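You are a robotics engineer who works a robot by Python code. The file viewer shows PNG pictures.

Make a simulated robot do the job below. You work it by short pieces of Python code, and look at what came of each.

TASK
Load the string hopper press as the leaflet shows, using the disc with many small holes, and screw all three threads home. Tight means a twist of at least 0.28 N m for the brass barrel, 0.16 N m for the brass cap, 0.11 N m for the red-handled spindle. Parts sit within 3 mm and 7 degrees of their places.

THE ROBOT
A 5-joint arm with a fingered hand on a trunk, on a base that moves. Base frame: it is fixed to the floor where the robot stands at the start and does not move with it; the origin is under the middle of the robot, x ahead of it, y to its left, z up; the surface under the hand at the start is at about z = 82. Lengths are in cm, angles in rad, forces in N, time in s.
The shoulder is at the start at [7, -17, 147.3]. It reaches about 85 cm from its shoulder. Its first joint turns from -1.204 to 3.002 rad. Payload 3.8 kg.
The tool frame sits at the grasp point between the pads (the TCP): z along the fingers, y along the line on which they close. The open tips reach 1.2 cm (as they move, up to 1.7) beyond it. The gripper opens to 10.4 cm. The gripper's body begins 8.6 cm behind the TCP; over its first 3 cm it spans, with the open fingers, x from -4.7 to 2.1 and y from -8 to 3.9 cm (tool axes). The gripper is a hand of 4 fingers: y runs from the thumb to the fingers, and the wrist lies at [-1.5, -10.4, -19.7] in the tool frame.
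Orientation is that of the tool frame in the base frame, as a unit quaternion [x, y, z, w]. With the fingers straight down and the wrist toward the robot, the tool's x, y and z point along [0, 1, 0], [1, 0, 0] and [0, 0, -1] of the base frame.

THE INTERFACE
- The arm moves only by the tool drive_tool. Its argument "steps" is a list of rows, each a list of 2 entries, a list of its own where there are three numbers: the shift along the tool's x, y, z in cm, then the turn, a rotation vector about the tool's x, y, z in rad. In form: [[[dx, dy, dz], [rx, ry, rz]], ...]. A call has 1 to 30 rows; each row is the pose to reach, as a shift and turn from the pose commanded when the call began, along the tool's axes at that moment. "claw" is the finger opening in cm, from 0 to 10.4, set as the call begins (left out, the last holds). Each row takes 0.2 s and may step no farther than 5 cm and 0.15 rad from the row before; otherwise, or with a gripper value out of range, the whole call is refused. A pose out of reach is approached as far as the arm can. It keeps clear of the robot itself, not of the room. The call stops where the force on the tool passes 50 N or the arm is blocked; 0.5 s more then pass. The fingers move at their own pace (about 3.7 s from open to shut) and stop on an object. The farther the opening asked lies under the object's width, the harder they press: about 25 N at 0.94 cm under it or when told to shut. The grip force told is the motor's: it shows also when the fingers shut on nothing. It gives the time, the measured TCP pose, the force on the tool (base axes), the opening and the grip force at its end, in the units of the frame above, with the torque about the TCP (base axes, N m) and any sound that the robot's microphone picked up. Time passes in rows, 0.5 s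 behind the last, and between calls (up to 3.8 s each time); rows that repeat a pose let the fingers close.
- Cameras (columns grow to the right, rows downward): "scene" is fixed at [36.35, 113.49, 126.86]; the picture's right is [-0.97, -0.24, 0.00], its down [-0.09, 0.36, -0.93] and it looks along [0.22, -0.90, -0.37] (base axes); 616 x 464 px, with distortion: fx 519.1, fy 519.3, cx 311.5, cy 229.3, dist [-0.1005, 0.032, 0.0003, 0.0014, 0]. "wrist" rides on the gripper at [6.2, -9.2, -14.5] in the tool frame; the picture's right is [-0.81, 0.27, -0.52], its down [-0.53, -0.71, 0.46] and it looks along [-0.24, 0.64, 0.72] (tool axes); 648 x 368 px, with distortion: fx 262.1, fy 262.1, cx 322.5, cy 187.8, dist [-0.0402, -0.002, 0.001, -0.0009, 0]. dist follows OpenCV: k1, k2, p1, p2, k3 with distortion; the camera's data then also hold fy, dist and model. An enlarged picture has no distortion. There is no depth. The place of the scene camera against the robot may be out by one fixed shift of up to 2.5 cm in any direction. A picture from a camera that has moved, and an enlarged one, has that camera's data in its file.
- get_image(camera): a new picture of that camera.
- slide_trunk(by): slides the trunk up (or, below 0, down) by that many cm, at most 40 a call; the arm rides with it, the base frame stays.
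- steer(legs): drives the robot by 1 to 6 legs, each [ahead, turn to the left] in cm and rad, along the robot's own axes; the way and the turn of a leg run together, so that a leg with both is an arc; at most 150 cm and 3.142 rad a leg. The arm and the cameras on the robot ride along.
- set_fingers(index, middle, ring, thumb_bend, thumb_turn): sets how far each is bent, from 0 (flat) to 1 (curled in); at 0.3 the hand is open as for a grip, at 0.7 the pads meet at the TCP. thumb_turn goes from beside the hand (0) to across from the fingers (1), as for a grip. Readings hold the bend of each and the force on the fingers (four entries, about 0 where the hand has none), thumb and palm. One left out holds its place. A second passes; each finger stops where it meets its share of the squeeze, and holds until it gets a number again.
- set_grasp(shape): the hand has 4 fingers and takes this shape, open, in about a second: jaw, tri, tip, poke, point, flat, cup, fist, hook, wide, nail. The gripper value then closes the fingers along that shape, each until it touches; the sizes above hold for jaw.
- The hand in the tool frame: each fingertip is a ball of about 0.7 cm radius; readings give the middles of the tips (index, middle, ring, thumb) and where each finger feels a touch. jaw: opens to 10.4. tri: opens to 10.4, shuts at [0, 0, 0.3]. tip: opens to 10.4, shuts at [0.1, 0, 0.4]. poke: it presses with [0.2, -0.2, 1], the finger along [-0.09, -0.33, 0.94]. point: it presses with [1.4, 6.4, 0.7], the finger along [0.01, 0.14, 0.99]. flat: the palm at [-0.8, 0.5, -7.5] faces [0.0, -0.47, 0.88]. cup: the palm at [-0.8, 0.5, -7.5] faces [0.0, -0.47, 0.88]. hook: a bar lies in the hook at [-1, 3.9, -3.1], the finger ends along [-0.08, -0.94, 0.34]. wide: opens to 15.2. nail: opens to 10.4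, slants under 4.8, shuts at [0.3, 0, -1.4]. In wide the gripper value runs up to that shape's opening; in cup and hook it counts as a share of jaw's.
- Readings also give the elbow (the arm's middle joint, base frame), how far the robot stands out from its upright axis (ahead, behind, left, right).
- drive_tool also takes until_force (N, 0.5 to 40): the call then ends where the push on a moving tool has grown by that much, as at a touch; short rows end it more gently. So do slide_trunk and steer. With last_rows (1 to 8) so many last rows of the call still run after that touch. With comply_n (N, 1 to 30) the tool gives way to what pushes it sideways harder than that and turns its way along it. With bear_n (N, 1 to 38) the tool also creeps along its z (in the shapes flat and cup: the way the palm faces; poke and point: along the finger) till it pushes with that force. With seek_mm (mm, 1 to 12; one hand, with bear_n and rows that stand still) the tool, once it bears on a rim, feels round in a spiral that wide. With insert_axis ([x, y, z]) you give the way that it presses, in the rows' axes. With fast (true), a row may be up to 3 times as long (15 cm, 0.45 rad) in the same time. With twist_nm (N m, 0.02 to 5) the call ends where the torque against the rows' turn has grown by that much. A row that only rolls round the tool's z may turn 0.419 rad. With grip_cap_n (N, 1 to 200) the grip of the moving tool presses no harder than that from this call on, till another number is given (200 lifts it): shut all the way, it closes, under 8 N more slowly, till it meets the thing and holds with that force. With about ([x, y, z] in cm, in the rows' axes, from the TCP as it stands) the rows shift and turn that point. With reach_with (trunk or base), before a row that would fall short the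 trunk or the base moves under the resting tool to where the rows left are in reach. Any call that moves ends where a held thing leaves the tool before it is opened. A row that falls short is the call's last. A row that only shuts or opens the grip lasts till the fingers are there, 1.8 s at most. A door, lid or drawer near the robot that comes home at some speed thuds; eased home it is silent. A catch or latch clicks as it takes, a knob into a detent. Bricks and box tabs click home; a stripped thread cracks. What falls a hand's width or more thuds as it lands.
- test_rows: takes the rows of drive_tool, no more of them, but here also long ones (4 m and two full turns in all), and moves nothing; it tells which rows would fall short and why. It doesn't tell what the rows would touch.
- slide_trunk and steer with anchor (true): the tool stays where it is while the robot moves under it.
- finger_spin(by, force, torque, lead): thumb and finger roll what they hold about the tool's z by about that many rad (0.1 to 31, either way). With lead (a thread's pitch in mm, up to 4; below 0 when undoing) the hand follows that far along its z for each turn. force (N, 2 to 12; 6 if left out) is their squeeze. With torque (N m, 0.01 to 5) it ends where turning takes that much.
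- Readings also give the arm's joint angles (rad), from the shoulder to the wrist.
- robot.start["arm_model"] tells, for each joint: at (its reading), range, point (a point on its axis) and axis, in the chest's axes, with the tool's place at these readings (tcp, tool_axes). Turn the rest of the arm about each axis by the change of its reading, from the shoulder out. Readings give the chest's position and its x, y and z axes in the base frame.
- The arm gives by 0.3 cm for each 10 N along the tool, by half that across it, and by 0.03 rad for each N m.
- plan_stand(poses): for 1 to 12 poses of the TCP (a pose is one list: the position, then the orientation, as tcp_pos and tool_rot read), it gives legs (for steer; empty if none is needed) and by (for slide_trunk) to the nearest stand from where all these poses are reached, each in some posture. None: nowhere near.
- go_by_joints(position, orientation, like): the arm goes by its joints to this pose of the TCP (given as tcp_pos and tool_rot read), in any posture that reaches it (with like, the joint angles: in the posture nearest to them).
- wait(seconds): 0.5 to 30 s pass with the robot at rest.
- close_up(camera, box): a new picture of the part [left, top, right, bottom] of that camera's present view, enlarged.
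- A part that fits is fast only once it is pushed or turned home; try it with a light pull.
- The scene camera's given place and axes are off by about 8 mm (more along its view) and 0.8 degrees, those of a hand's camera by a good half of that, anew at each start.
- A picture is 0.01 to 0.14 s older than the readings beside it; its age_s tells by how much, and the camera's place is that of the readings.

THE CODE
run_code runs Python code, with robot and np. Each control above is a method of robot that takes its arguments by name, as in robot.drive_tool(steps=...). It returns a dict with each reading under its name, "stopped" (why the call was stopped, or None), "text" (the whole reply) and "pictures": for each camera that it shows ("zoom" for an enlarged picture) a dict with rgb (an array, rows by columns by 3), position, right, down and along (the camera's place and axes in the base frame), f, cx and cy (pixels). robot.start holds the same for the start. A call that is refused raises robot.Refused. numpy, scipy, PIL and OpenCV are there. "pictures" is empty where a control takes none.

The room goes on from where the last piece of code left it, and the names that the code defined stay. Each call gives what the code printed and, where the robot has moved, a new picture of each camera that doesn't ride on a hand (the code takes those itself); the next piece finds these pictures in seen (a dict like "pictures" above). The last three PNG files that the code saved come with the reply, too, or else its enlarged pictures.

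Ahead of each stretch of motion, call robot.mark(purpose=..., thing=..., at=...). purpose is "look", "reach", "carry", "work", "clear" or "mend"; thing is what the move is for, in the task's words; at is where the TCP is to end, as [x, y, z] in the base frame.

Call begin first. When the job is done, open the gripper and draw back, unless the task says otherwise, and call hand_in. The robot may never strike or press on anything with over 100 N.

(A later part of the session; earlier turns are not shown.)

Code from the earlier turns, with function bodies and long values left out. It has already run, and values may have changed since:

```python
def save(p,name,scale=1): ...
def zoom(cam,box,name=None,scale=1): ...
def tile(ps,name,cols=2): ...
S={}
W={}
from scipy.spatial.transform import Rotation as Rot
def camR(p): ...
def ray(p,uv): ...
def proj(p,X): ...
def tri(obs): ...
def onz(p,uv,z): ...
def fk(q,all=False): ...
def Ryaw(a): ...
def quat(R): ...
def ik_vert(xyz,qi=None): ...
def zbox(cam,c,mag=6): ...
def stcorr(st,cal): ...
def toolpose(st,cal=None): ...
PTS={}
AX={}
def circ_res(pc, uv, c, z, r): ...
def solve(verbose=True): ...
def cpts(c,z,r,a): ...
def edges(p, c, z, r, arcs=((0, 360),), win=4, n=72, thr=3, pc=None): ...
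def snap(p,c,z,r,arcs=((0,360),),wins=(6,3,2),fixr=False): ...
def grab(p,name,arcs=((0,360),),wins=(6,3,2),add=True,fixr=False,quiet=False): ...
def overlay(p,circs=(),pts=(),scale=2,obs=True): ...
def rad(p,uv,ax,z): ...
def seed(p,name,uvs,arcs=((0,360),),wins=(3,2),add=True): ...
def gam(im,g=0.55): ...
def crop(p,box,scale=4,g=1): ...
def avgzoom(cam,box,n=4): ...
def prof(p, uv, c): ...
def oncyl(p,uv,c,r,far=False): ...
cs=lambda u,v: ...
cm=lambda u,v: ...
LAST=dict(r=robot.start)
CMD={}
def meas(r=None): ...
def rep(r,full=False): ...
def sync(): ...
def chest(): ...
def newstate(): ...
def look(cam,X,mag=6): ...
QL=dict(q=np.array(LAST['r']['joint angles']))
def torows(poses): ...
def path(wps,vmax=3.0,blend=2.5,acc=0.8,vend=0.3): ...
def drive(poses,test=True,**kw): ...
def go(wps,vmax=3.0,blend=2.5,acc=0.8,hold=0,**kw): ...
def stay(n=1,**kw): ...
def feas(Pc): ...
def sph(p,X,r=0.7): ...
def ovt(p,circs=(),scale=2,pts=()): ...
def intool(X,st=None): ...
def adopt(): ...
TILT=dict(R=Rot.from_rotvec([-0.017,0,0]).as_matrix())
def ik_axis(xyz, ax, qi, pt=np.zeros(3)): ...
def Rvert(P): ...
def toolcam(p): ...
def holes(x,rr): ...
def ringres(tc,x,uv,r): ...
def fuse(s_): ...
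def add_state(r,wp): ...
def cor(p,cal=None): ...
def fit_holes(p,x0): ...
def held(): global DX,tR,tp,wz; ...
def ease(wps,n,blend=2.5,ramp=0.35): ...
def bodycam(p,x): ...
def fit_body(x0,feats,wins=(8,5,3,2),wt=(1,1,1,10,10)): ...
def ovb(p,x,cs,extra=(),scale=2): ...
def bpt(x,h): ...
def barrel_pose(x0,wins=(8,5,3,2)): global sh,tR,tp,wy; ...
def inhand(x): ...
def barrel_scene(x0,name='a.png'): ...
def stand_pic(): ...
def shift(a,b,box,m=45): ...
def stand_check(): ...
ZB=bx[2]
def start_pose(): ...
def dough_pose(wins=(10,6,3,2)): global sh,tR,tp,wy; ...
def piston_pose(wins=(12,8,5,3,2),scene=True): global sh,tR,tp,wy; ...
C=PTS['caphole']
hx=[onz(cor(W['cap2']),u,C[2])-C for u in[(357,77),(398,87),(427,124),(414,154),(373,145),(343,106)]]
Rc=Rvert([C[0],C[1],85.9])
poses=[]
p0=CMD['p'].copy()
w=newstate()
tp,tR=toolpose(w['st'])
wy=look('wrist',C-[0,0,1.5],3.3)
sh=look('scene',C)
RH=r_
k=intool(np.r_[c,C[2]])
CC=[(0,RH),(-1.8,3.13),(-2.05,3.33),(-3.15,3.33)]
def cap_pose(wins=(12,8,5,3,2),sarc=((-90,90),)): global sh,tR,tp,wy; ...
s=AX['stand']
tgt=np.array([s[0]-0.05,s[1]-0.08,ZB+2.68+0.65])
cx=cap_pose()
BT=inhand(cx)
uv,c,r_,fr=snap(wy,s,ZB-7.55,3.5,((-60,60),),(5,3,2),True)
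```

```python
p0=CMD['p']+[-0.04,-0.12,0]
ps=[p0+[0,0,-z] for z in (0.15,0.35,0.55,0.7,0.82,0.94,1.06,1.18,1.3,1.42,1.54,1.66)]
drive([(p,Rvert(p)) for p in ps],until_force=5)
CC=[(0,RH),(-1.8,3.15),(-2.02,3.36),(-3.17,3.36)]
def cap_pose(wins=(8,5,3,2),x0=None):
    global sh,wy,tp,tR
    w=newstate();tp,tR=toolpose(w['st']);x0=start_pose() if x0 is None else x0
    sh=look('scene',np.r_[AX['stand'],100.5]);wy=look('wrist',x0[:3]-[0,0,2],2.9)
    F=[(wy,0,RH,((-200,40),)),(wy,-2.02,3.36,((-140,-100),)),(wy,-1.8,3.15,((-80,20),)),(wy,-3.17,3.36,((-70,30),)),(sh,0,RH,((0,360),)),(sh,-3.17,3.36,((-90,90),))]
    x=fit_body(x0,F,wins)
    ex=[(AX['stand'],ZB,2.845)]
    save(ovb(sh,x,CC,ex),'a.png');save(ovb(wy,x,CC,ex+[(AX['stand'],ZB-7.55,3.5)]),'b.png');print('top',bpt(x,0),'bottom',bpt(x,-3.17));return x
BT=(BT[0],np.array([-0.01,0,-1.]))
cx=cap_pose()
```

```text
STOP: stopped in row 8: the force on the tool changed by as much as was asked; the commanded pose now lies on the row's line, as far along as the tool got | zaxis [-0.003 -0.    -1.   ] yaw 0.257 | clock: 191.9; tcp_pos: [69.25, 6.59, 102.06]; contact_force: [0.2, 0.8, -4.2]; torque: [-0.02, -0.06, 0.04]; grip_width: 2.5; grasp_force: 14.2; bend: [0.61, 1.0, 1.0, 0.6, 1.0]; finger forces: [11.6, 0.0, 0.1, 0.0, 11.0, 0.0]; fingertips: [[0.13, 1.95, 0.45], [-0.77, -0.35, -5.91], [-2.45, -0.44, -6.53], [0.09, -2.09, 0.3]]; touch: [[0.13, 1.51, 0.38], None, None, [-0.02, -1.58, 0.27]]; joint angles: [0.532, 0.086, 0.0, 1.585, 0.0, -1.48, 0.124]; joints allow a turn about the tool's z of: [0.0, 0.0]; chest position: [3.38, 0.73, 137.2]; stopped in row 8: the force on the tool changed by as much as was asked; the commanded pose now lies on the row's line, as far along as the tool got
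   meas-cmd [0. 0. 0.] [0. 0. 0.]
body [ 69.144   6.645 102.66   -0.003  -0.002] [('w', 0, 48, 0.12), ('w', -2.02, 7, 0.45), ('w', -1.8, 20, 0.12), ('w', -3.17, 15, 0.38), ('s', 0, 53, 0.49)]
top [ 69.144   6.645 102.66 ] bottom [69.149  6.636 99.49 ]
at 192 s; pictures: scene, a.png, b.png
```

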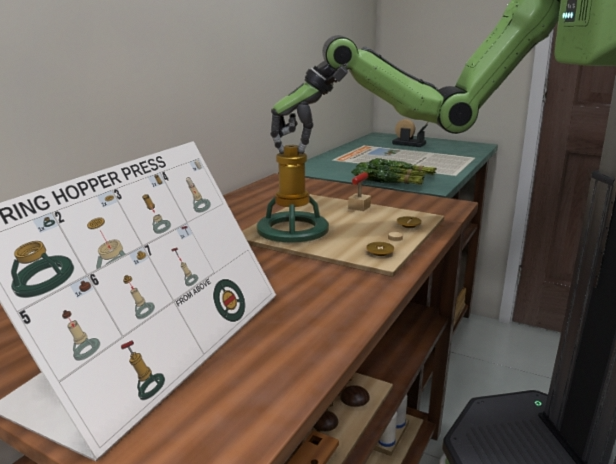

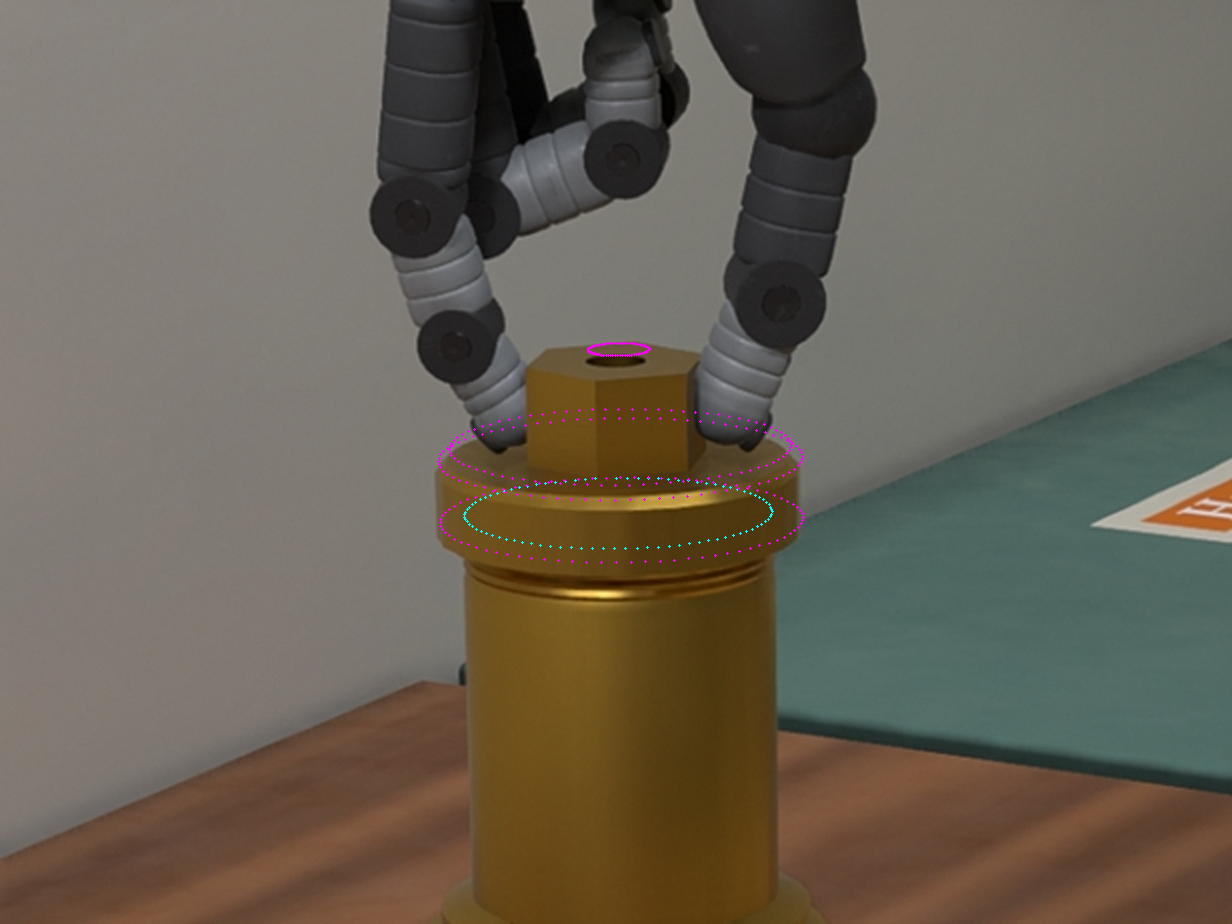

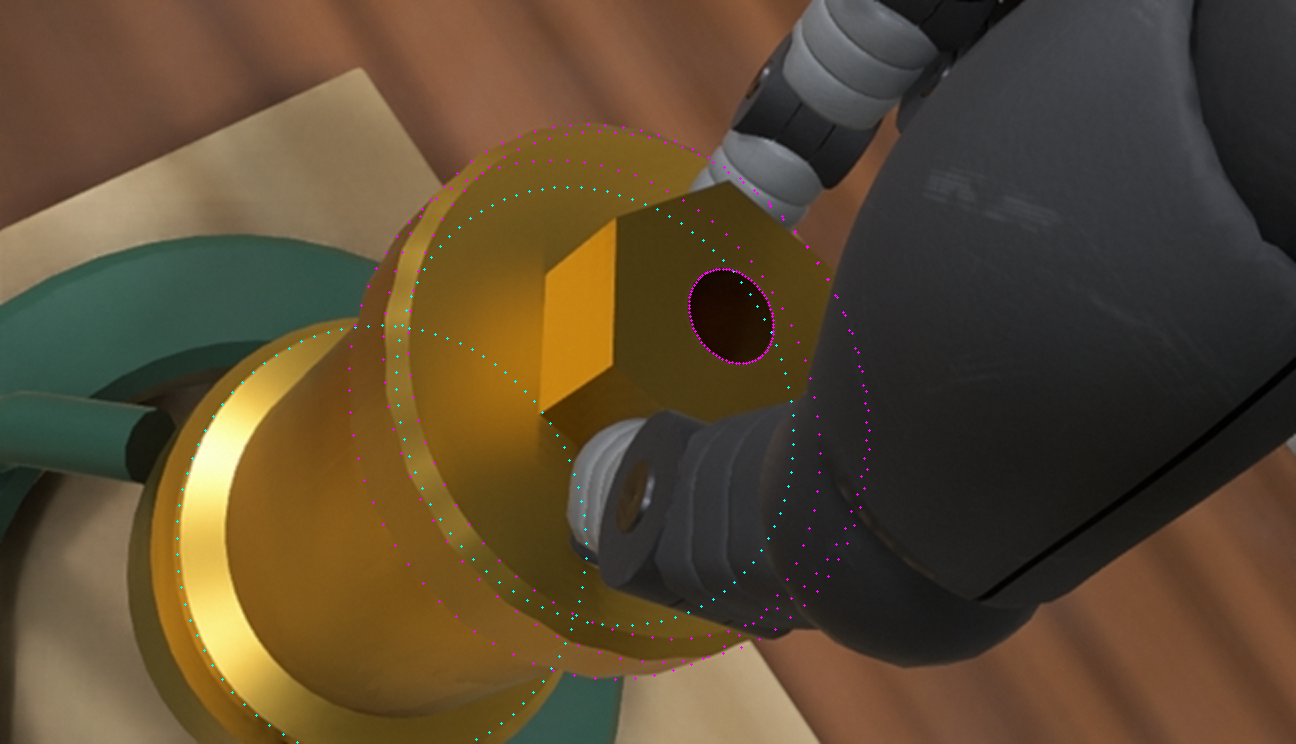

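```python
def cap_scene(z0,name='a.png'):
    p=look('scene',np.r_[AX['stand'],100.5]);g=p['rgb'].astype(float).sum(2)
    u,v=proj(cor(p),np.r_[AX['stand'],z0])[0];u,v=int(u),int(v)
    sub=g[v-14:v+15,u-22:u+23];m=np.clip(np.median(sub)*0.6-sub,0,None);yy,xx=np.mgrid[v-14:v+15,u-22:u+23]
    uv=((m*xx).sum()/m.sum(),(m*yy).sum()/m.sum());rz=prof(p,uv,AX['stand']);print('hole',rz)
    save(ovb(p,np.r_[AX['stand'],rz[1],0,0],CC),name);return rz[1]
zc=cap_scene(102.47)
robot.mark(purpose='work',thing='brass cap',at=[69.2,6.6,101.4])
r=rep(robot.finger_spin(by=4,force=8,lead=2.7,torque=0.22));sync()
zc=cap_scene(zc-0.15);stand_check()
```

```text
hole [ -0.014 102.446]
STOP: None | zaxis [-0.001 -0.002 -1.   ] yaw 0.258 | clock: 204.7; tcp_pos: [69.28, 6.62, 101.95]; contact_force: [0.1, 0.1, -0.4]; torque: [0.03, 0.02, 0.02]; grip_width: 3.28; grasp_force: 0.0; bend: [0.58, 0.96, 0.97, 0.59, 1.0]; finger forces: [0.2, 0.0, 0.1, 0.0, 0.1, 0.0]; fingertips: [[0.72, 2.35, 0.41], [-0.81, -0.26, -5.22], [-2.54, -0.48, -5.92], [-0.71, -2.38, 0.27]]; joint angles: [0.532, 0.086, 0.0, 1.585, 0.0, -1.477, 0.124]; chest position: [3.37, 0.5, 137.34]; fingers rolled: 3.962; strokes: 6
hole [ -0.012 102.265]
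leg (0, 0, 0.96) ring (1, 0, 0.96)
at 205 s; pictures: scene, a.png
```

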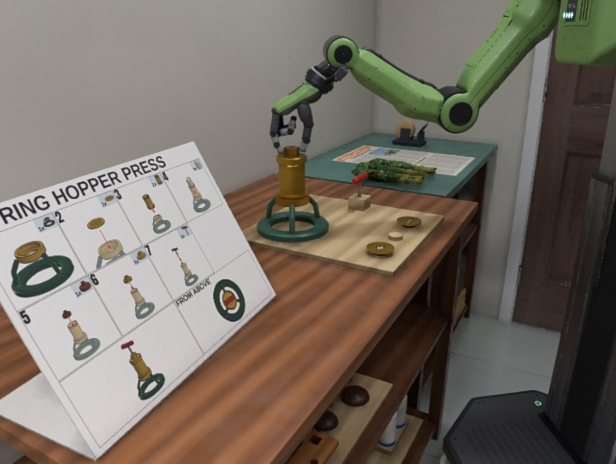

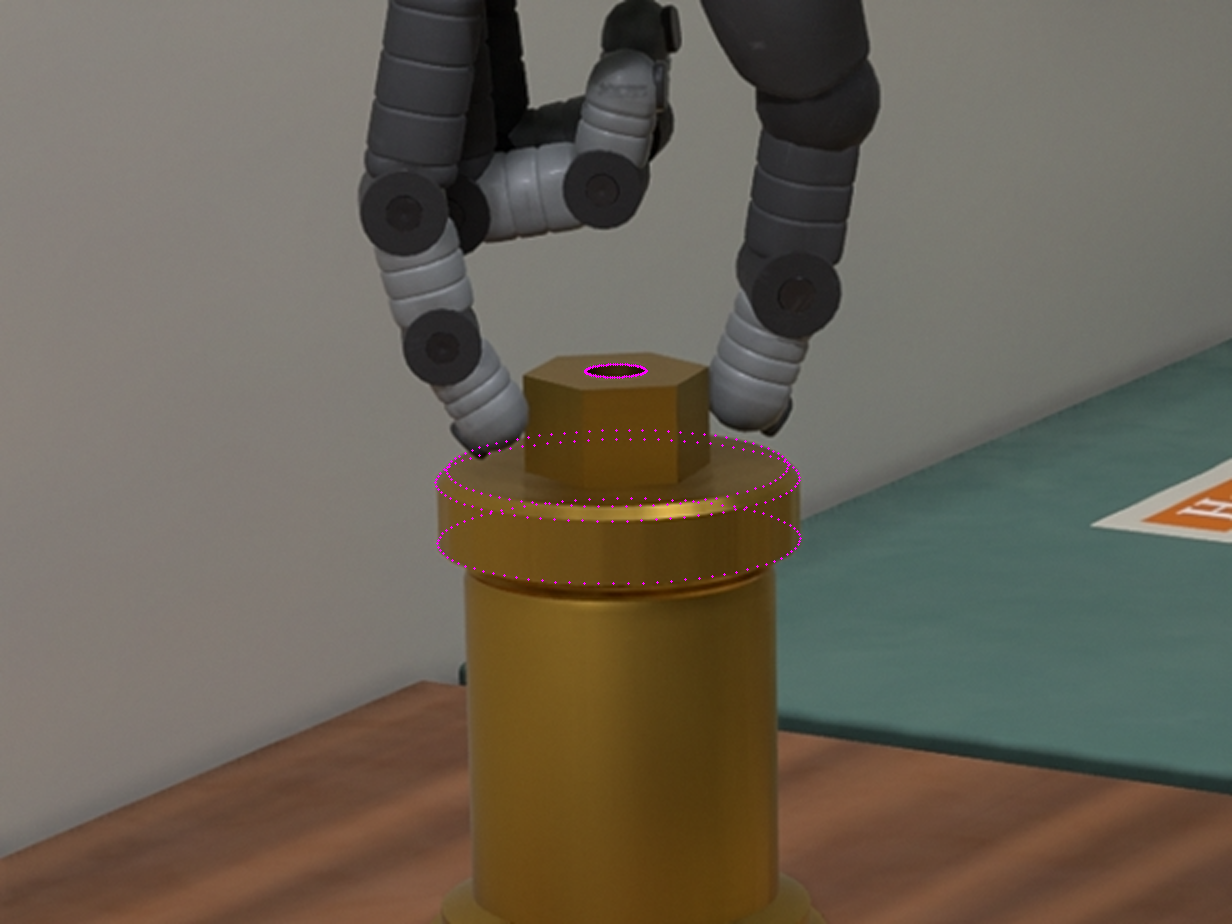

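```python
r=rep(robot.finger_spin(by=12,force=12,lead=3,torque=0.23));sync()
zc=cap_scene(zc-0.3);stand_check()
```

```text
STOP: the wrist has no room to roll | zaxis [ 0.009  0.005 -1.   ] yaw 0.254 | clock: 240.9; tcp_pos: [69.46, 6.65, 101.35]; contact_force: [0.0, -0.1, 6.2]; mean force: [1.26, 0.74, 3.83]; torque: [0.0, 0.01, 0.0]; grip_width: 2.3; grasp_force: 11.8; bend: [0.6, 0.99, 1.0, 0.6, 1.0]; finger forces: [14.5, 0.0, 0.0, 0.0, 14.9, 0.0]; fingertips: [[0.04, 1.79, 0.43], [-0.89, -0.24, -5.55], [-2.51, -0.58, -6.33], [0.06, -2.25, 0.32]]; touch: [[0.11, 1.52, 0.56], None, None, [0.01, -1.78, 0.37]]; joint angles: [0.518, 0.087, 0.0, 1.573, 0.0, -1.442, 0.129]; chest position: [3.23, 0.6, 137.25]; fingers rolled: 10.716; strokes: 15
hole [ -0.017 101.839]
leg (0, 0, 0.96) ring (1, 0, 0.97)
at 241 s; pictures: scene, a.png
```

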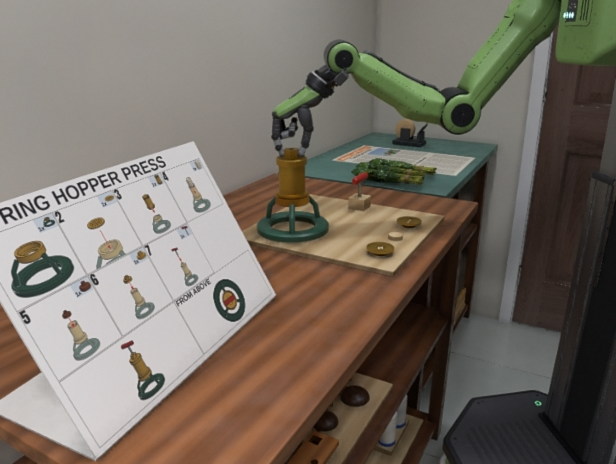

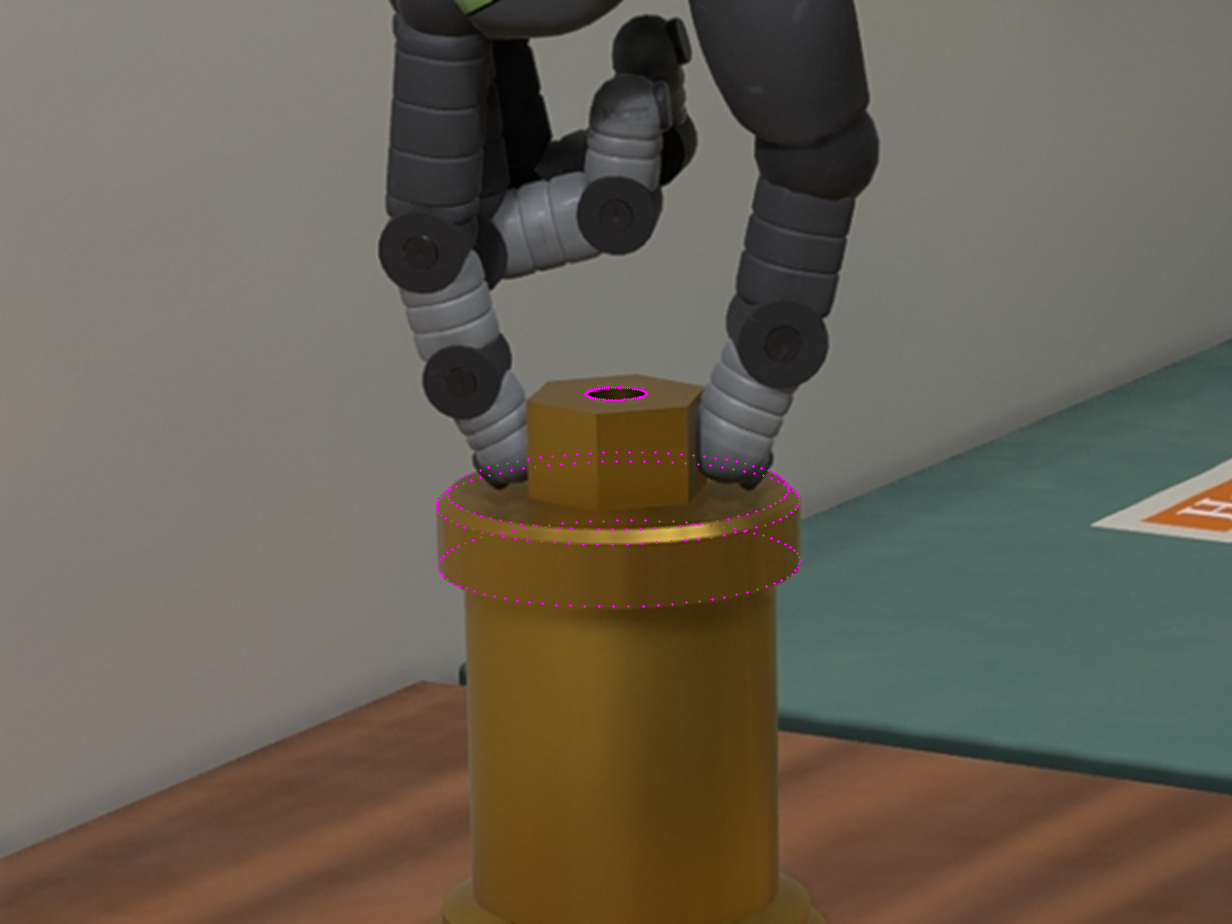

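```python
robot.mark(purpose='work',thing='brass cap',at=[69.2,6.6,99.8])
p0=CMD['p'].copy();tgt=np.array([s[0]+0.04,s[1]-0.06,zc-2.0])
ps=[p0+[0,0,0.15],np.r_[tgt[:2],p0[2]+0.3],np.r_[tgt[:2],p0[2]+0.3]]
drive([(p,Rvert(p)) for p in ps],claw=8.0)
if LAST['r']['grip_width']<7.5: stay(1,claw=8.0)
print(LAST['r']['grip_width']);assert LAST['r']['grip_width']>7.2
go([tgt],vmax=0.6,until_force=3)
w=newstate();tp,tR=toolpose(w['st']);wy=look('wrist',np.r_[s,zc-1.5],2.9)
uv,c,r_,fr=snap(wy,s,zc-1.8,3.15,((-80,20),),(6,3,2),True);print('cap in tool',intool(np.r_[c,zc]),fr)
save(ovt(look('scene',np.r_[s,100.5])),'b.png');save(ovt(wy,[(s,zc+h,r_) for h,r_ in CC]),'c.png')
```

```text
STOP: None | zaxis [-0.003 -0.    -1.   ] yaw 0.251 | clock: 242.5; tcp_pos: [69.2, 6.48, 101.55]; contact_force: [0.0, 0.0, 0.1]; torque: [0.01, 0.02, 0.03]; grip_width: 7.79; grasp_force: 0.0; bend: [0.39, 0.93, 0.95, 0.4, 0.99]; finger forces: [0.1, 0.0, 0.1, 0.0, 0.0, 0.0]; fingertips: [[0.0, 4.62, 0.43], [-0.93, -0.37, -4.71], [-2.53, -0.69, -5.59], [-0.02, -4.84, 0.34]]; joint angles: [0.524, 0.086, 0.0, 1.578, 0.0, -1.464, 0.129]; joints allow a turn about the tool's z of: [0.0, 0.0]; chest position: [3.37, 0.53, 137.28]
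   meas-cmd [-0.042 -0.124 -0.1  ] [-0.     0.003 -0.005]
7.79
STOP: None | zaxis [-0.003 -0.    -1.   ] yaw 0.259 | clock: 243.8; tcp_pos: [69.11, 6.58, 99.81]; contact_force: [-0.1, 1.0, 0.1]; torque: [-0.01, 0.02, 0.02]; grip_width: 7.8; grasp_force: 0.0; bend: [0.39, 0.93, 0.95, 0.4, 0.99]; finger forces: [0.1, 0.0, 0.1, 0.0, 0.0, 0.0]; fingertips: [[0.0, 4.62, 0.43], [-0.93, -0.37, -4.71], [-2.53, -0.69, -5.59], [-0.02, -4.84, 0.34]]; joint angles: [0.503, 0.084, 0.0, 1.548, 0.0, -1.414, 0.122]; joints allow a turn about the tool's z of: [0.0, 0.0]; chest position: [3.37, 0.52, 137.28]
   meas-cmd [-0.132 -0.024 -0.029] [-0.     0.003 -0.002]
cap in tool [ 0.06   0.126 -2.039] 1.0
at 244 s; pictures: scene, b.png, c.png
```

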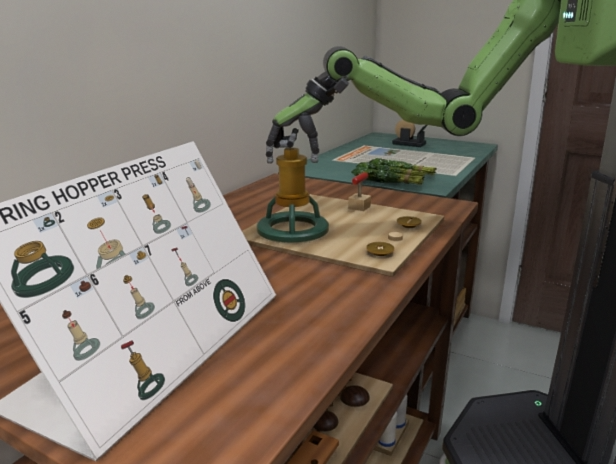

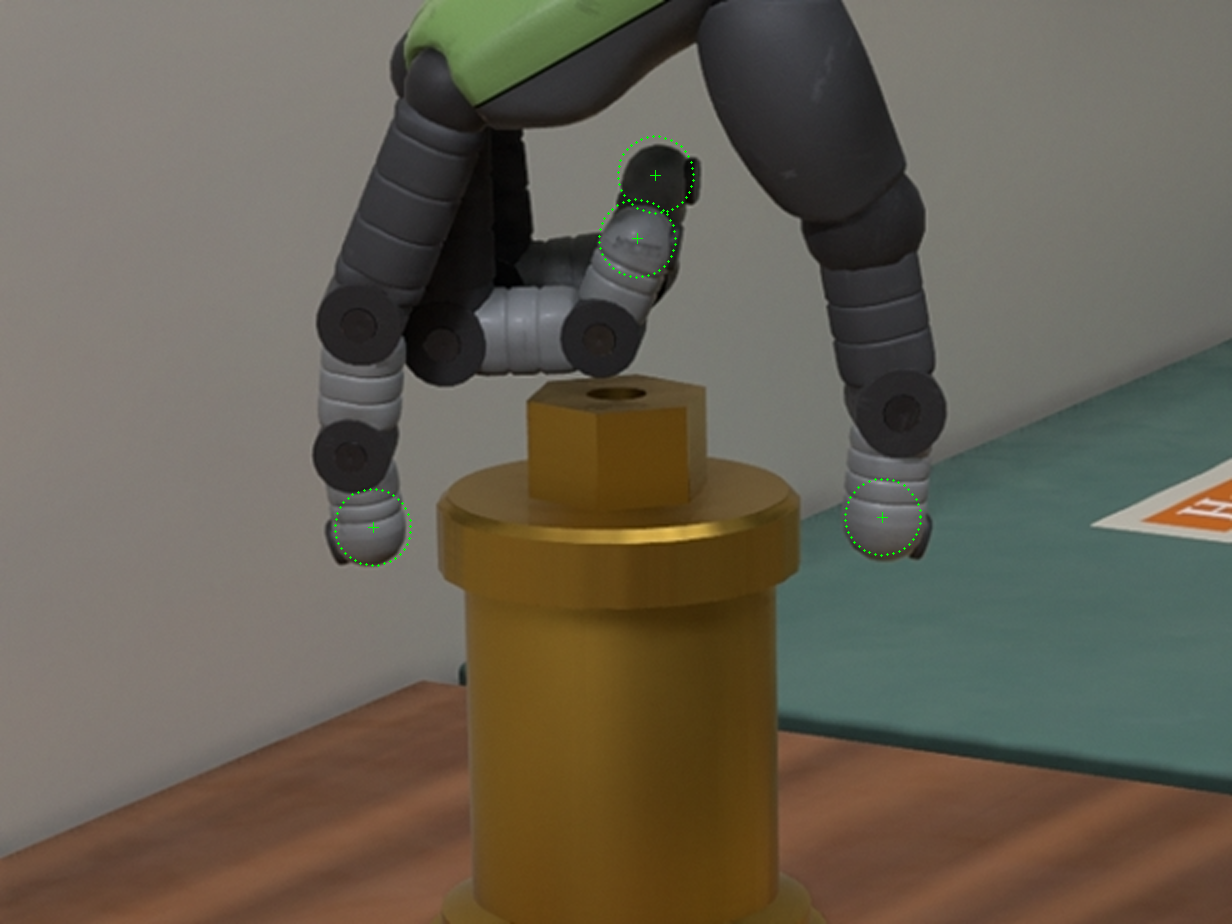

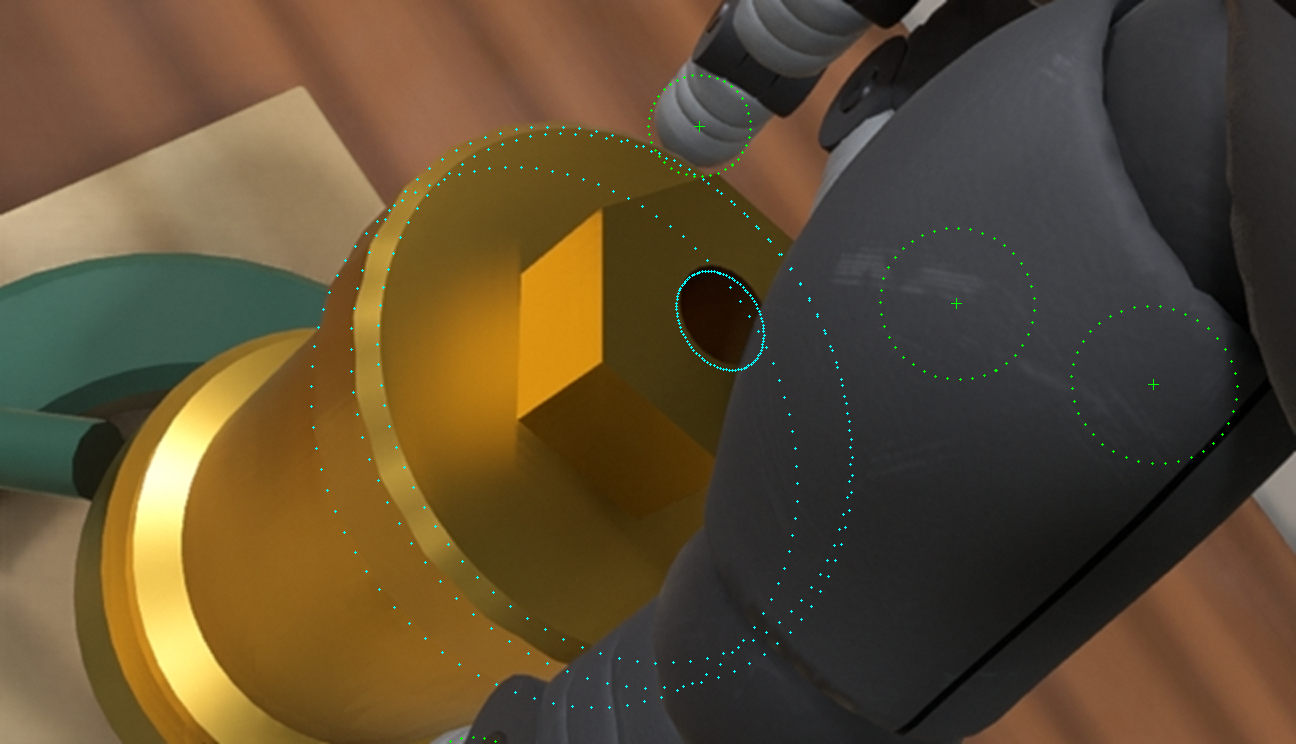

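```python
r=rep(robot.finger_spin(by=1.2,force=12,lead=1,torque=0.24));sync()
zc=cap_scene(zc);stand_check()
```

```text
STOP: the twist at the wrist rose to the torque asked for | zaxis [-0.002  0.001 -1.   ] yaw 0.259 | clock: 249.4; tcp_pos: [69.07, 6.56, 99.82]; contact_force: [0.2, 0.6, 0.4]; mean force: [1.26, 0.44, 0.23]; torque: [0.0, 0.01, -0.04]; grip_width: 7.05; grasp_force: 0.0; bend: [0.42, 0.96, 0.98, 0.44, 1.0]; finger forces: [0.0, 0.1, 0.0, 0.1, 0.0, 0.0]; fingertips: [[-0.17, 4.2, 0.36], [-0.87, -0.3, -5.09], [-2.54, -0.55, -6.08], [0.09, -4.15, 0.31]]; joint angles: [0.501, 0.084, 0.0, 1.552, 0.0, -1.414, 0.124]; chest position: [3.37, 0.52, 137.28]; fingers rolled: 0.297; strokes: 1
hole [  0.004 101.842]
leg (0, 0, 0.96) ring (1, 0, 0.97)
at 249 s; pictures: scene, a.png
```

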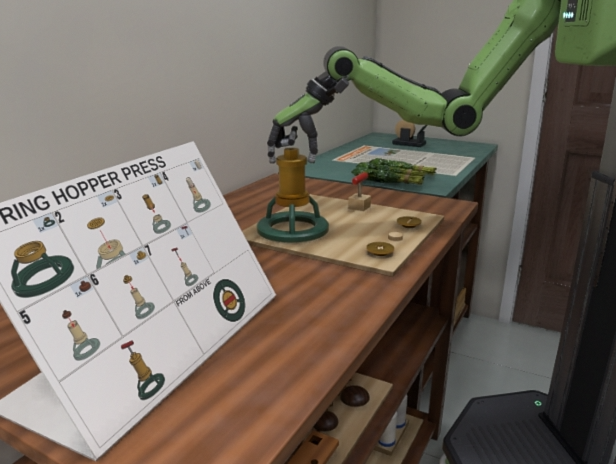

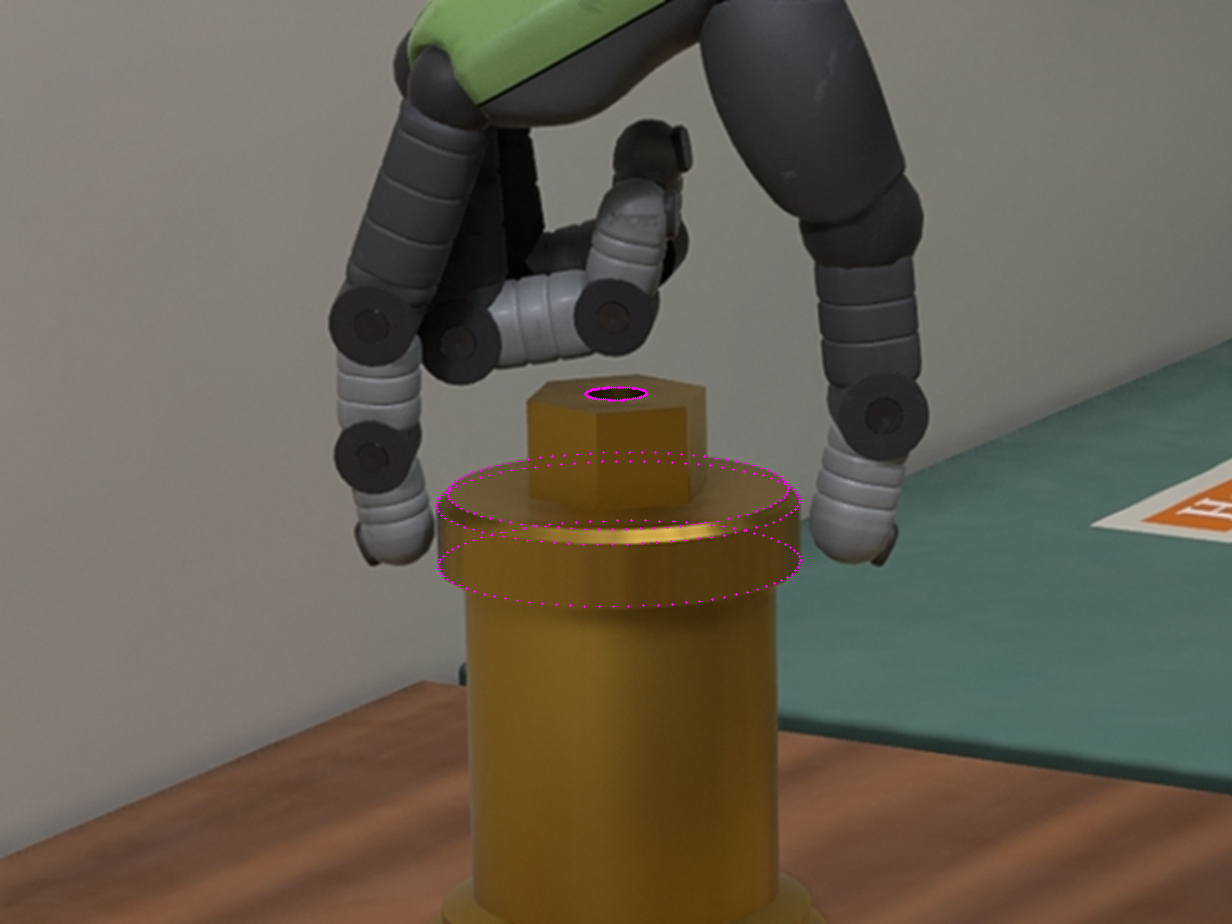

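```python
sp,e=tri([(cor(S['mid']),cm(310,494)),(cor(W['cap2']),(233,276))]);he,e2=tri([(cor(S['mid']),cm(209,221)),(cor(W['cap2']),(213,92))]);print(sp,e,he,e2,np.arctan2(*(he-sp)[1::-1]))
ssp=look('scene',np.r_[sp[:2],88])
robot.mark(purpose='clear',thing='brass cap',at=[67.5,4,104.2])
drive(ease([[69.15,6.5,103.6],[67.5,4,104.3]],8,blend=1.0),claw=8.8)
robot.mark(purpose='reach',thing='red-handled spindle',at=[round(sp[0],1),round(sp[1],1),91.2])
rep(robot.set_grasp(shape='tri'))
go([[sp[0]+0.5,sp[1]+1,100],[sp[0]+0.08,sp[1]+0.05,93.8]],claw=3.8,blend=5,vmax=3,acc=0.6)
w=newstate();tp,tR=toolpose(w['st']);hc=np.r_[sp[:2],he[2]]
wy=look('wrist',hc-[0,0,1.5],2.9);sh=look('scene',hc)
save(ovt(sh,[(sp[:2],sp[2],0.57)],pts=[hc,he,2*hc-he]),'a.png');save(ovt(wy,[(sp[:2],sp[2],0.57)],pts=[hc,he,2*hc-he]),'b.png')
```

```text
[ 57.05  -12.461  86.164] [0.0, 0.0] [57.986 -9.051 90.957] [0.02, 0.02] 1.3030576042911466
STOP: None | zaxis [ 0.005 -0.004 -1.   ] yaw 0.193 | clock: 251.3; tcp_pos: [67.49, 3.99, 104.26]; contact_force: [0.5, -1.2, 0.0]; torque: [-0.01, 0.0, 0.0]; grip_width: 8.8; grasp_force: 0.0; bend: [0.36, 0.93, 0.95, 0.37, 0.98]; finger forces: [0.1, 0.1, 0.0, 0.0, 0.0, 0.1]; fingertips: [[0.04, 5.11, 0.41], [-0.88, -0.43, -4.71], [-2.49, -0.65, -5.53], [-0.01, -5.17, 0.31]]; joint angles: [0.492, 0.129, 0.0, 1.731, 0.0, -1.587, 0.182]; joints allow a turn about the tool's z of: [0.0, 0.0]; chest position: [3.36, 0.53, 137.28]
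   meas-cmd [-0.01 -0.01 -0.04] [-0.004 -0.005  0.003]
STOP: None | zaxis [ 0.005 -0.004 -1.   ] yaw 0.193 | clock: 252.2; tcp_pos: [67.52, 3.99, 104.27]; contact_force: [0.0, 1.1, 0.8]; torque: [-0.01, 0.01, 0.0]; grip_width: 9.64; grasp_force: 0.1; bend: [0.3, 0.35, 0.95, 0.33, 0.97]; finger forces: [0.0, 0.0, 0.0, 0.0, 0.0, 0.0]; fingertips: [[0.87, 5.79, 0.23], [-0.85, 5.32, 0.45], [-2.49, -0.65, -5.53], [0.05, -5.92, 0.12]]; joint angles: [0.494, 0.129, 0.0, 1.731, 0.0, -1.588, 0.18]; chest position: [3.37, 0.53, 137.28]
STOP: None | zaxis [-0.002 -0.001 -1.   ] yaw -0.267 | clock: 255.4; tcp_pos: [57.26, -12.54, 93.66]; contact_force: [-0.2, 0.1, -0.1]; torque: [0.01, 0.0, -0.03]; grip_width: 3.68; grasp_force: 0.1; bend: [0.55, 0.55, 0.95, 0.56, 1.0]; finger forces: [0.0, 0.0, 0.0, 0.0, 0.1, 0.1]; fingertips: [[0.92, 2.6, 0.45], [-0.91, 2.61, 0.5], [-2.53, -0.68, -5.45], [-0.02, -2.68, 0.25]]; joint angles: [-0.063, 0.454, 0.0, 2.016, 0.0, -1.468, 0.81]; joints allow a turn about the tool's z of: [0.0, 0.0]; chest position: [3.37, 0.52, 137.28]
   meas-cmd [ 0.13  -0.129 -0.14 ] [-0.001  0.002  0.001]
at 255 s; pictures: scene, a.png, b.png
```

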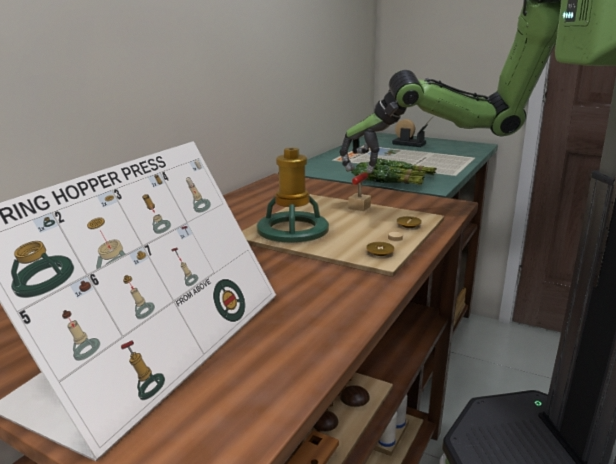

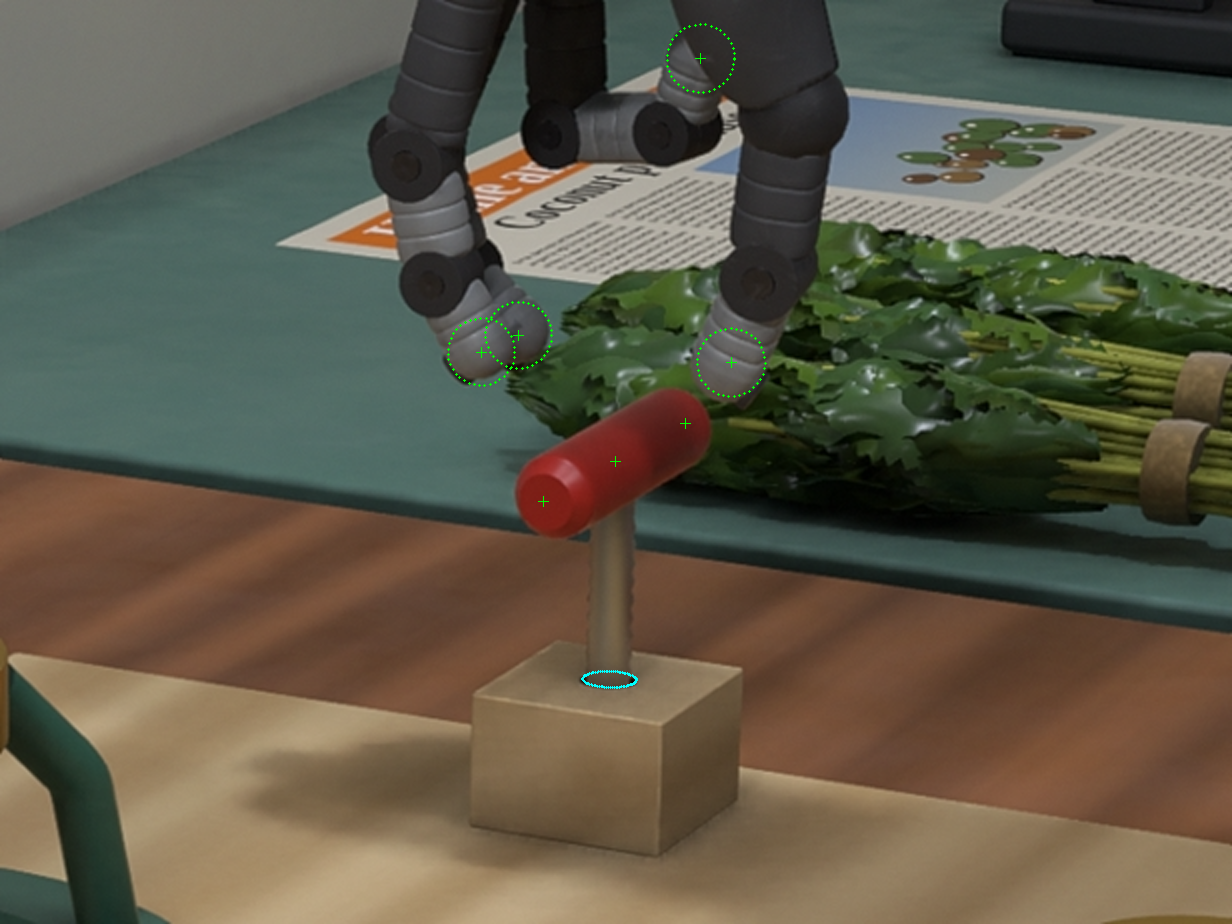

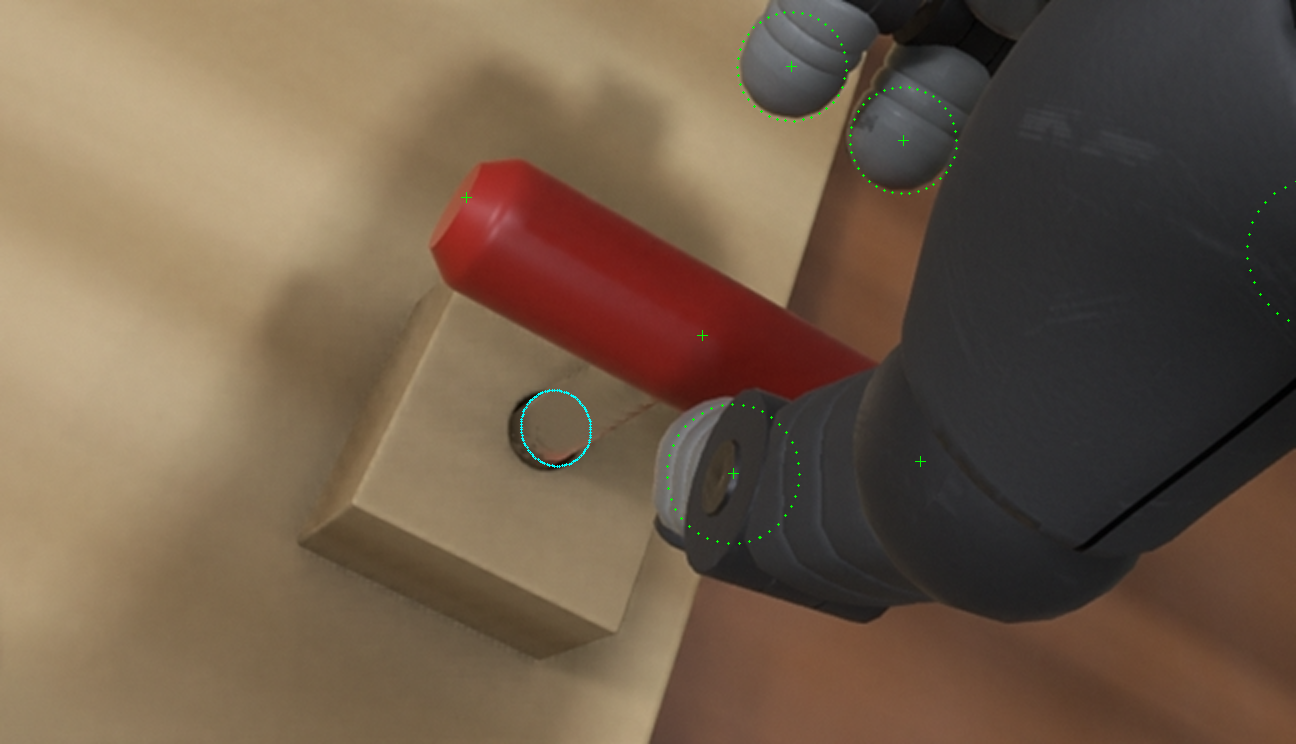

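```python
e1=onz(cor(wy),(227.5,103.5),he[2]);print(e1-he);k=intool(hc+(e1-he));print(k)
go([CMD['p']+tR@(k-np.array([0.0,-0.08,0.2]))],vmax=1.0)
stay(4,claw=0.4,grip_cap_n=10)
robot.mark(purpose='carry',thing='red-handled spindle',at=[69.2,6.7,109])
r=drive(ease([CMD['p']+[0,0,4.2]],11),until_force=5)
w=newstate();tp,tR=toolpose(w['st']);hc=tp+tR@np.array([0,-0.08,0.2])
wy=look('wrist',hc-[0,0,3],2.9);sh=look('scene',hc-[0,0,4])
P_=[hc,hc+3.53*tR[:,0],hc-[0,0,7.6]]
save(ovt(sh,pts=P_),'a.png');save(ovt(wy,pts=P_),'b.png')
```

```text
[-0.169  0.099  0.   ]
[ 0.033 -0.318  2.7  ]
STOP: None | zaxis [-0.    -0.003 -1.   ] yaw -0.215 | clock: 256.6; tcp_pos: [56.86, -12.53, 91.23]; contact_force: [0.2, 0.5, 0.3]; torque: [-0.01, 0.0, -0.01]; grip_width: 3.68; grasp_force: 0.0; bend: [0.55, 0.55, 0.95, 0.56, 1.0]; finger forces: [0.1, 0.0, 0.0, 0.1, 0.0, 0.1]; fingertips: [[0.92, 2.6, 0.45], [-0.91, 2.61, 0.5], [-2.53, -0.68, -5.45], [-0.02, -2.68, 0.25]]; joint angles: [-0.096, 0.438, 0.0, 1.958, 0.0, -1.361, 0.771]; joints allow a turn about the tool's z of: [0.0, 0.0]; chest position: [3.37, 0.52, 137.28]
   meas-cmd [-0.046 -0.209 -0.07 ] [-0.003  0.     0.002]
STOP: None | zaxis [ 0.001 -0.004 -1.   ] yaw -0.215 | clock: 258.7; tcp_pos: [56.87, -12.54, 91.24]; contact_force: [0.8, 0.0, 0.6]; mean force: [0.04, 0.02, 0.09]; torque: [0.01, -0.01, 0.04]; grip_width: 1.27; grasp_force: 9.7; bend: [0.65, 0.66, 1.0, 0.65, 1.0]; finger forces: [4.3, 4.9, 0.0, 0.1, 9.1, 0.1]; fingertips: [[0.87, 1.29, 0.36], [-0.92, 1.26, 0.43], [-2.47, -0.66, -6.38], [-0.06, -1.54, 0.26]]; touch: [[0.91, 0.86, 0.28], [-0.87, 0.85, 0.32], None, [0.04, -0.89, 0.35]]; joint angles: [-0.096, 0.44, 0.0, 1.96, 0.0, -1.36, 0.771]; joints allow a turn about the tool's z of: [0.0, 0.0]; chest position: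 [3.38, 0.51, 137.28]
   meas-cmd [-0.036 -0.219 -0.06 ] [-0.004 -0.001  0.002]
STOP: None | zaxis [ 0.004  0.001 -1.   ] yaw -0.291 | clock: 261.4; tcp_pos: [57.0, -12.35, 95.41]; contact_force: [0.0, 0.5, 0.4]; torque: [-0.01, 0.04, -0.01]; grip_width: 1.26; grasp_force: 10.5; bend: [0.65, 0.66, 1.0, 0.65, 1.0]; finger forces: [4.5, 5.0, 0.0, 0.1, 9.1, 0.0]; fingertips: [[0.87, 1.29, 0.36], [-0.92, 1.26, 0.43], [-2.47, -0.36, -6.63], [-0.06, -1.54, 0.26]]; touch: [[0.91, 0.87, 0.29], [-0.93, 0.79, 0.33], None, [0.0, -1.0, 0.14]]; joint angles: [-0.049, 0.463, 0.0, 2.063, 0.0, -1.536, 0.829]; joints allow a turn about the tool's z of: [0.0, 0.0]; chest position: [3.38, 0.52, 137.28]
   meas-cmd [ 0.094 -0.029 -0.09 ] [ 0.001 -0.004  0.   ]
at 261 s; pictures: scene, a.png, b.png
```

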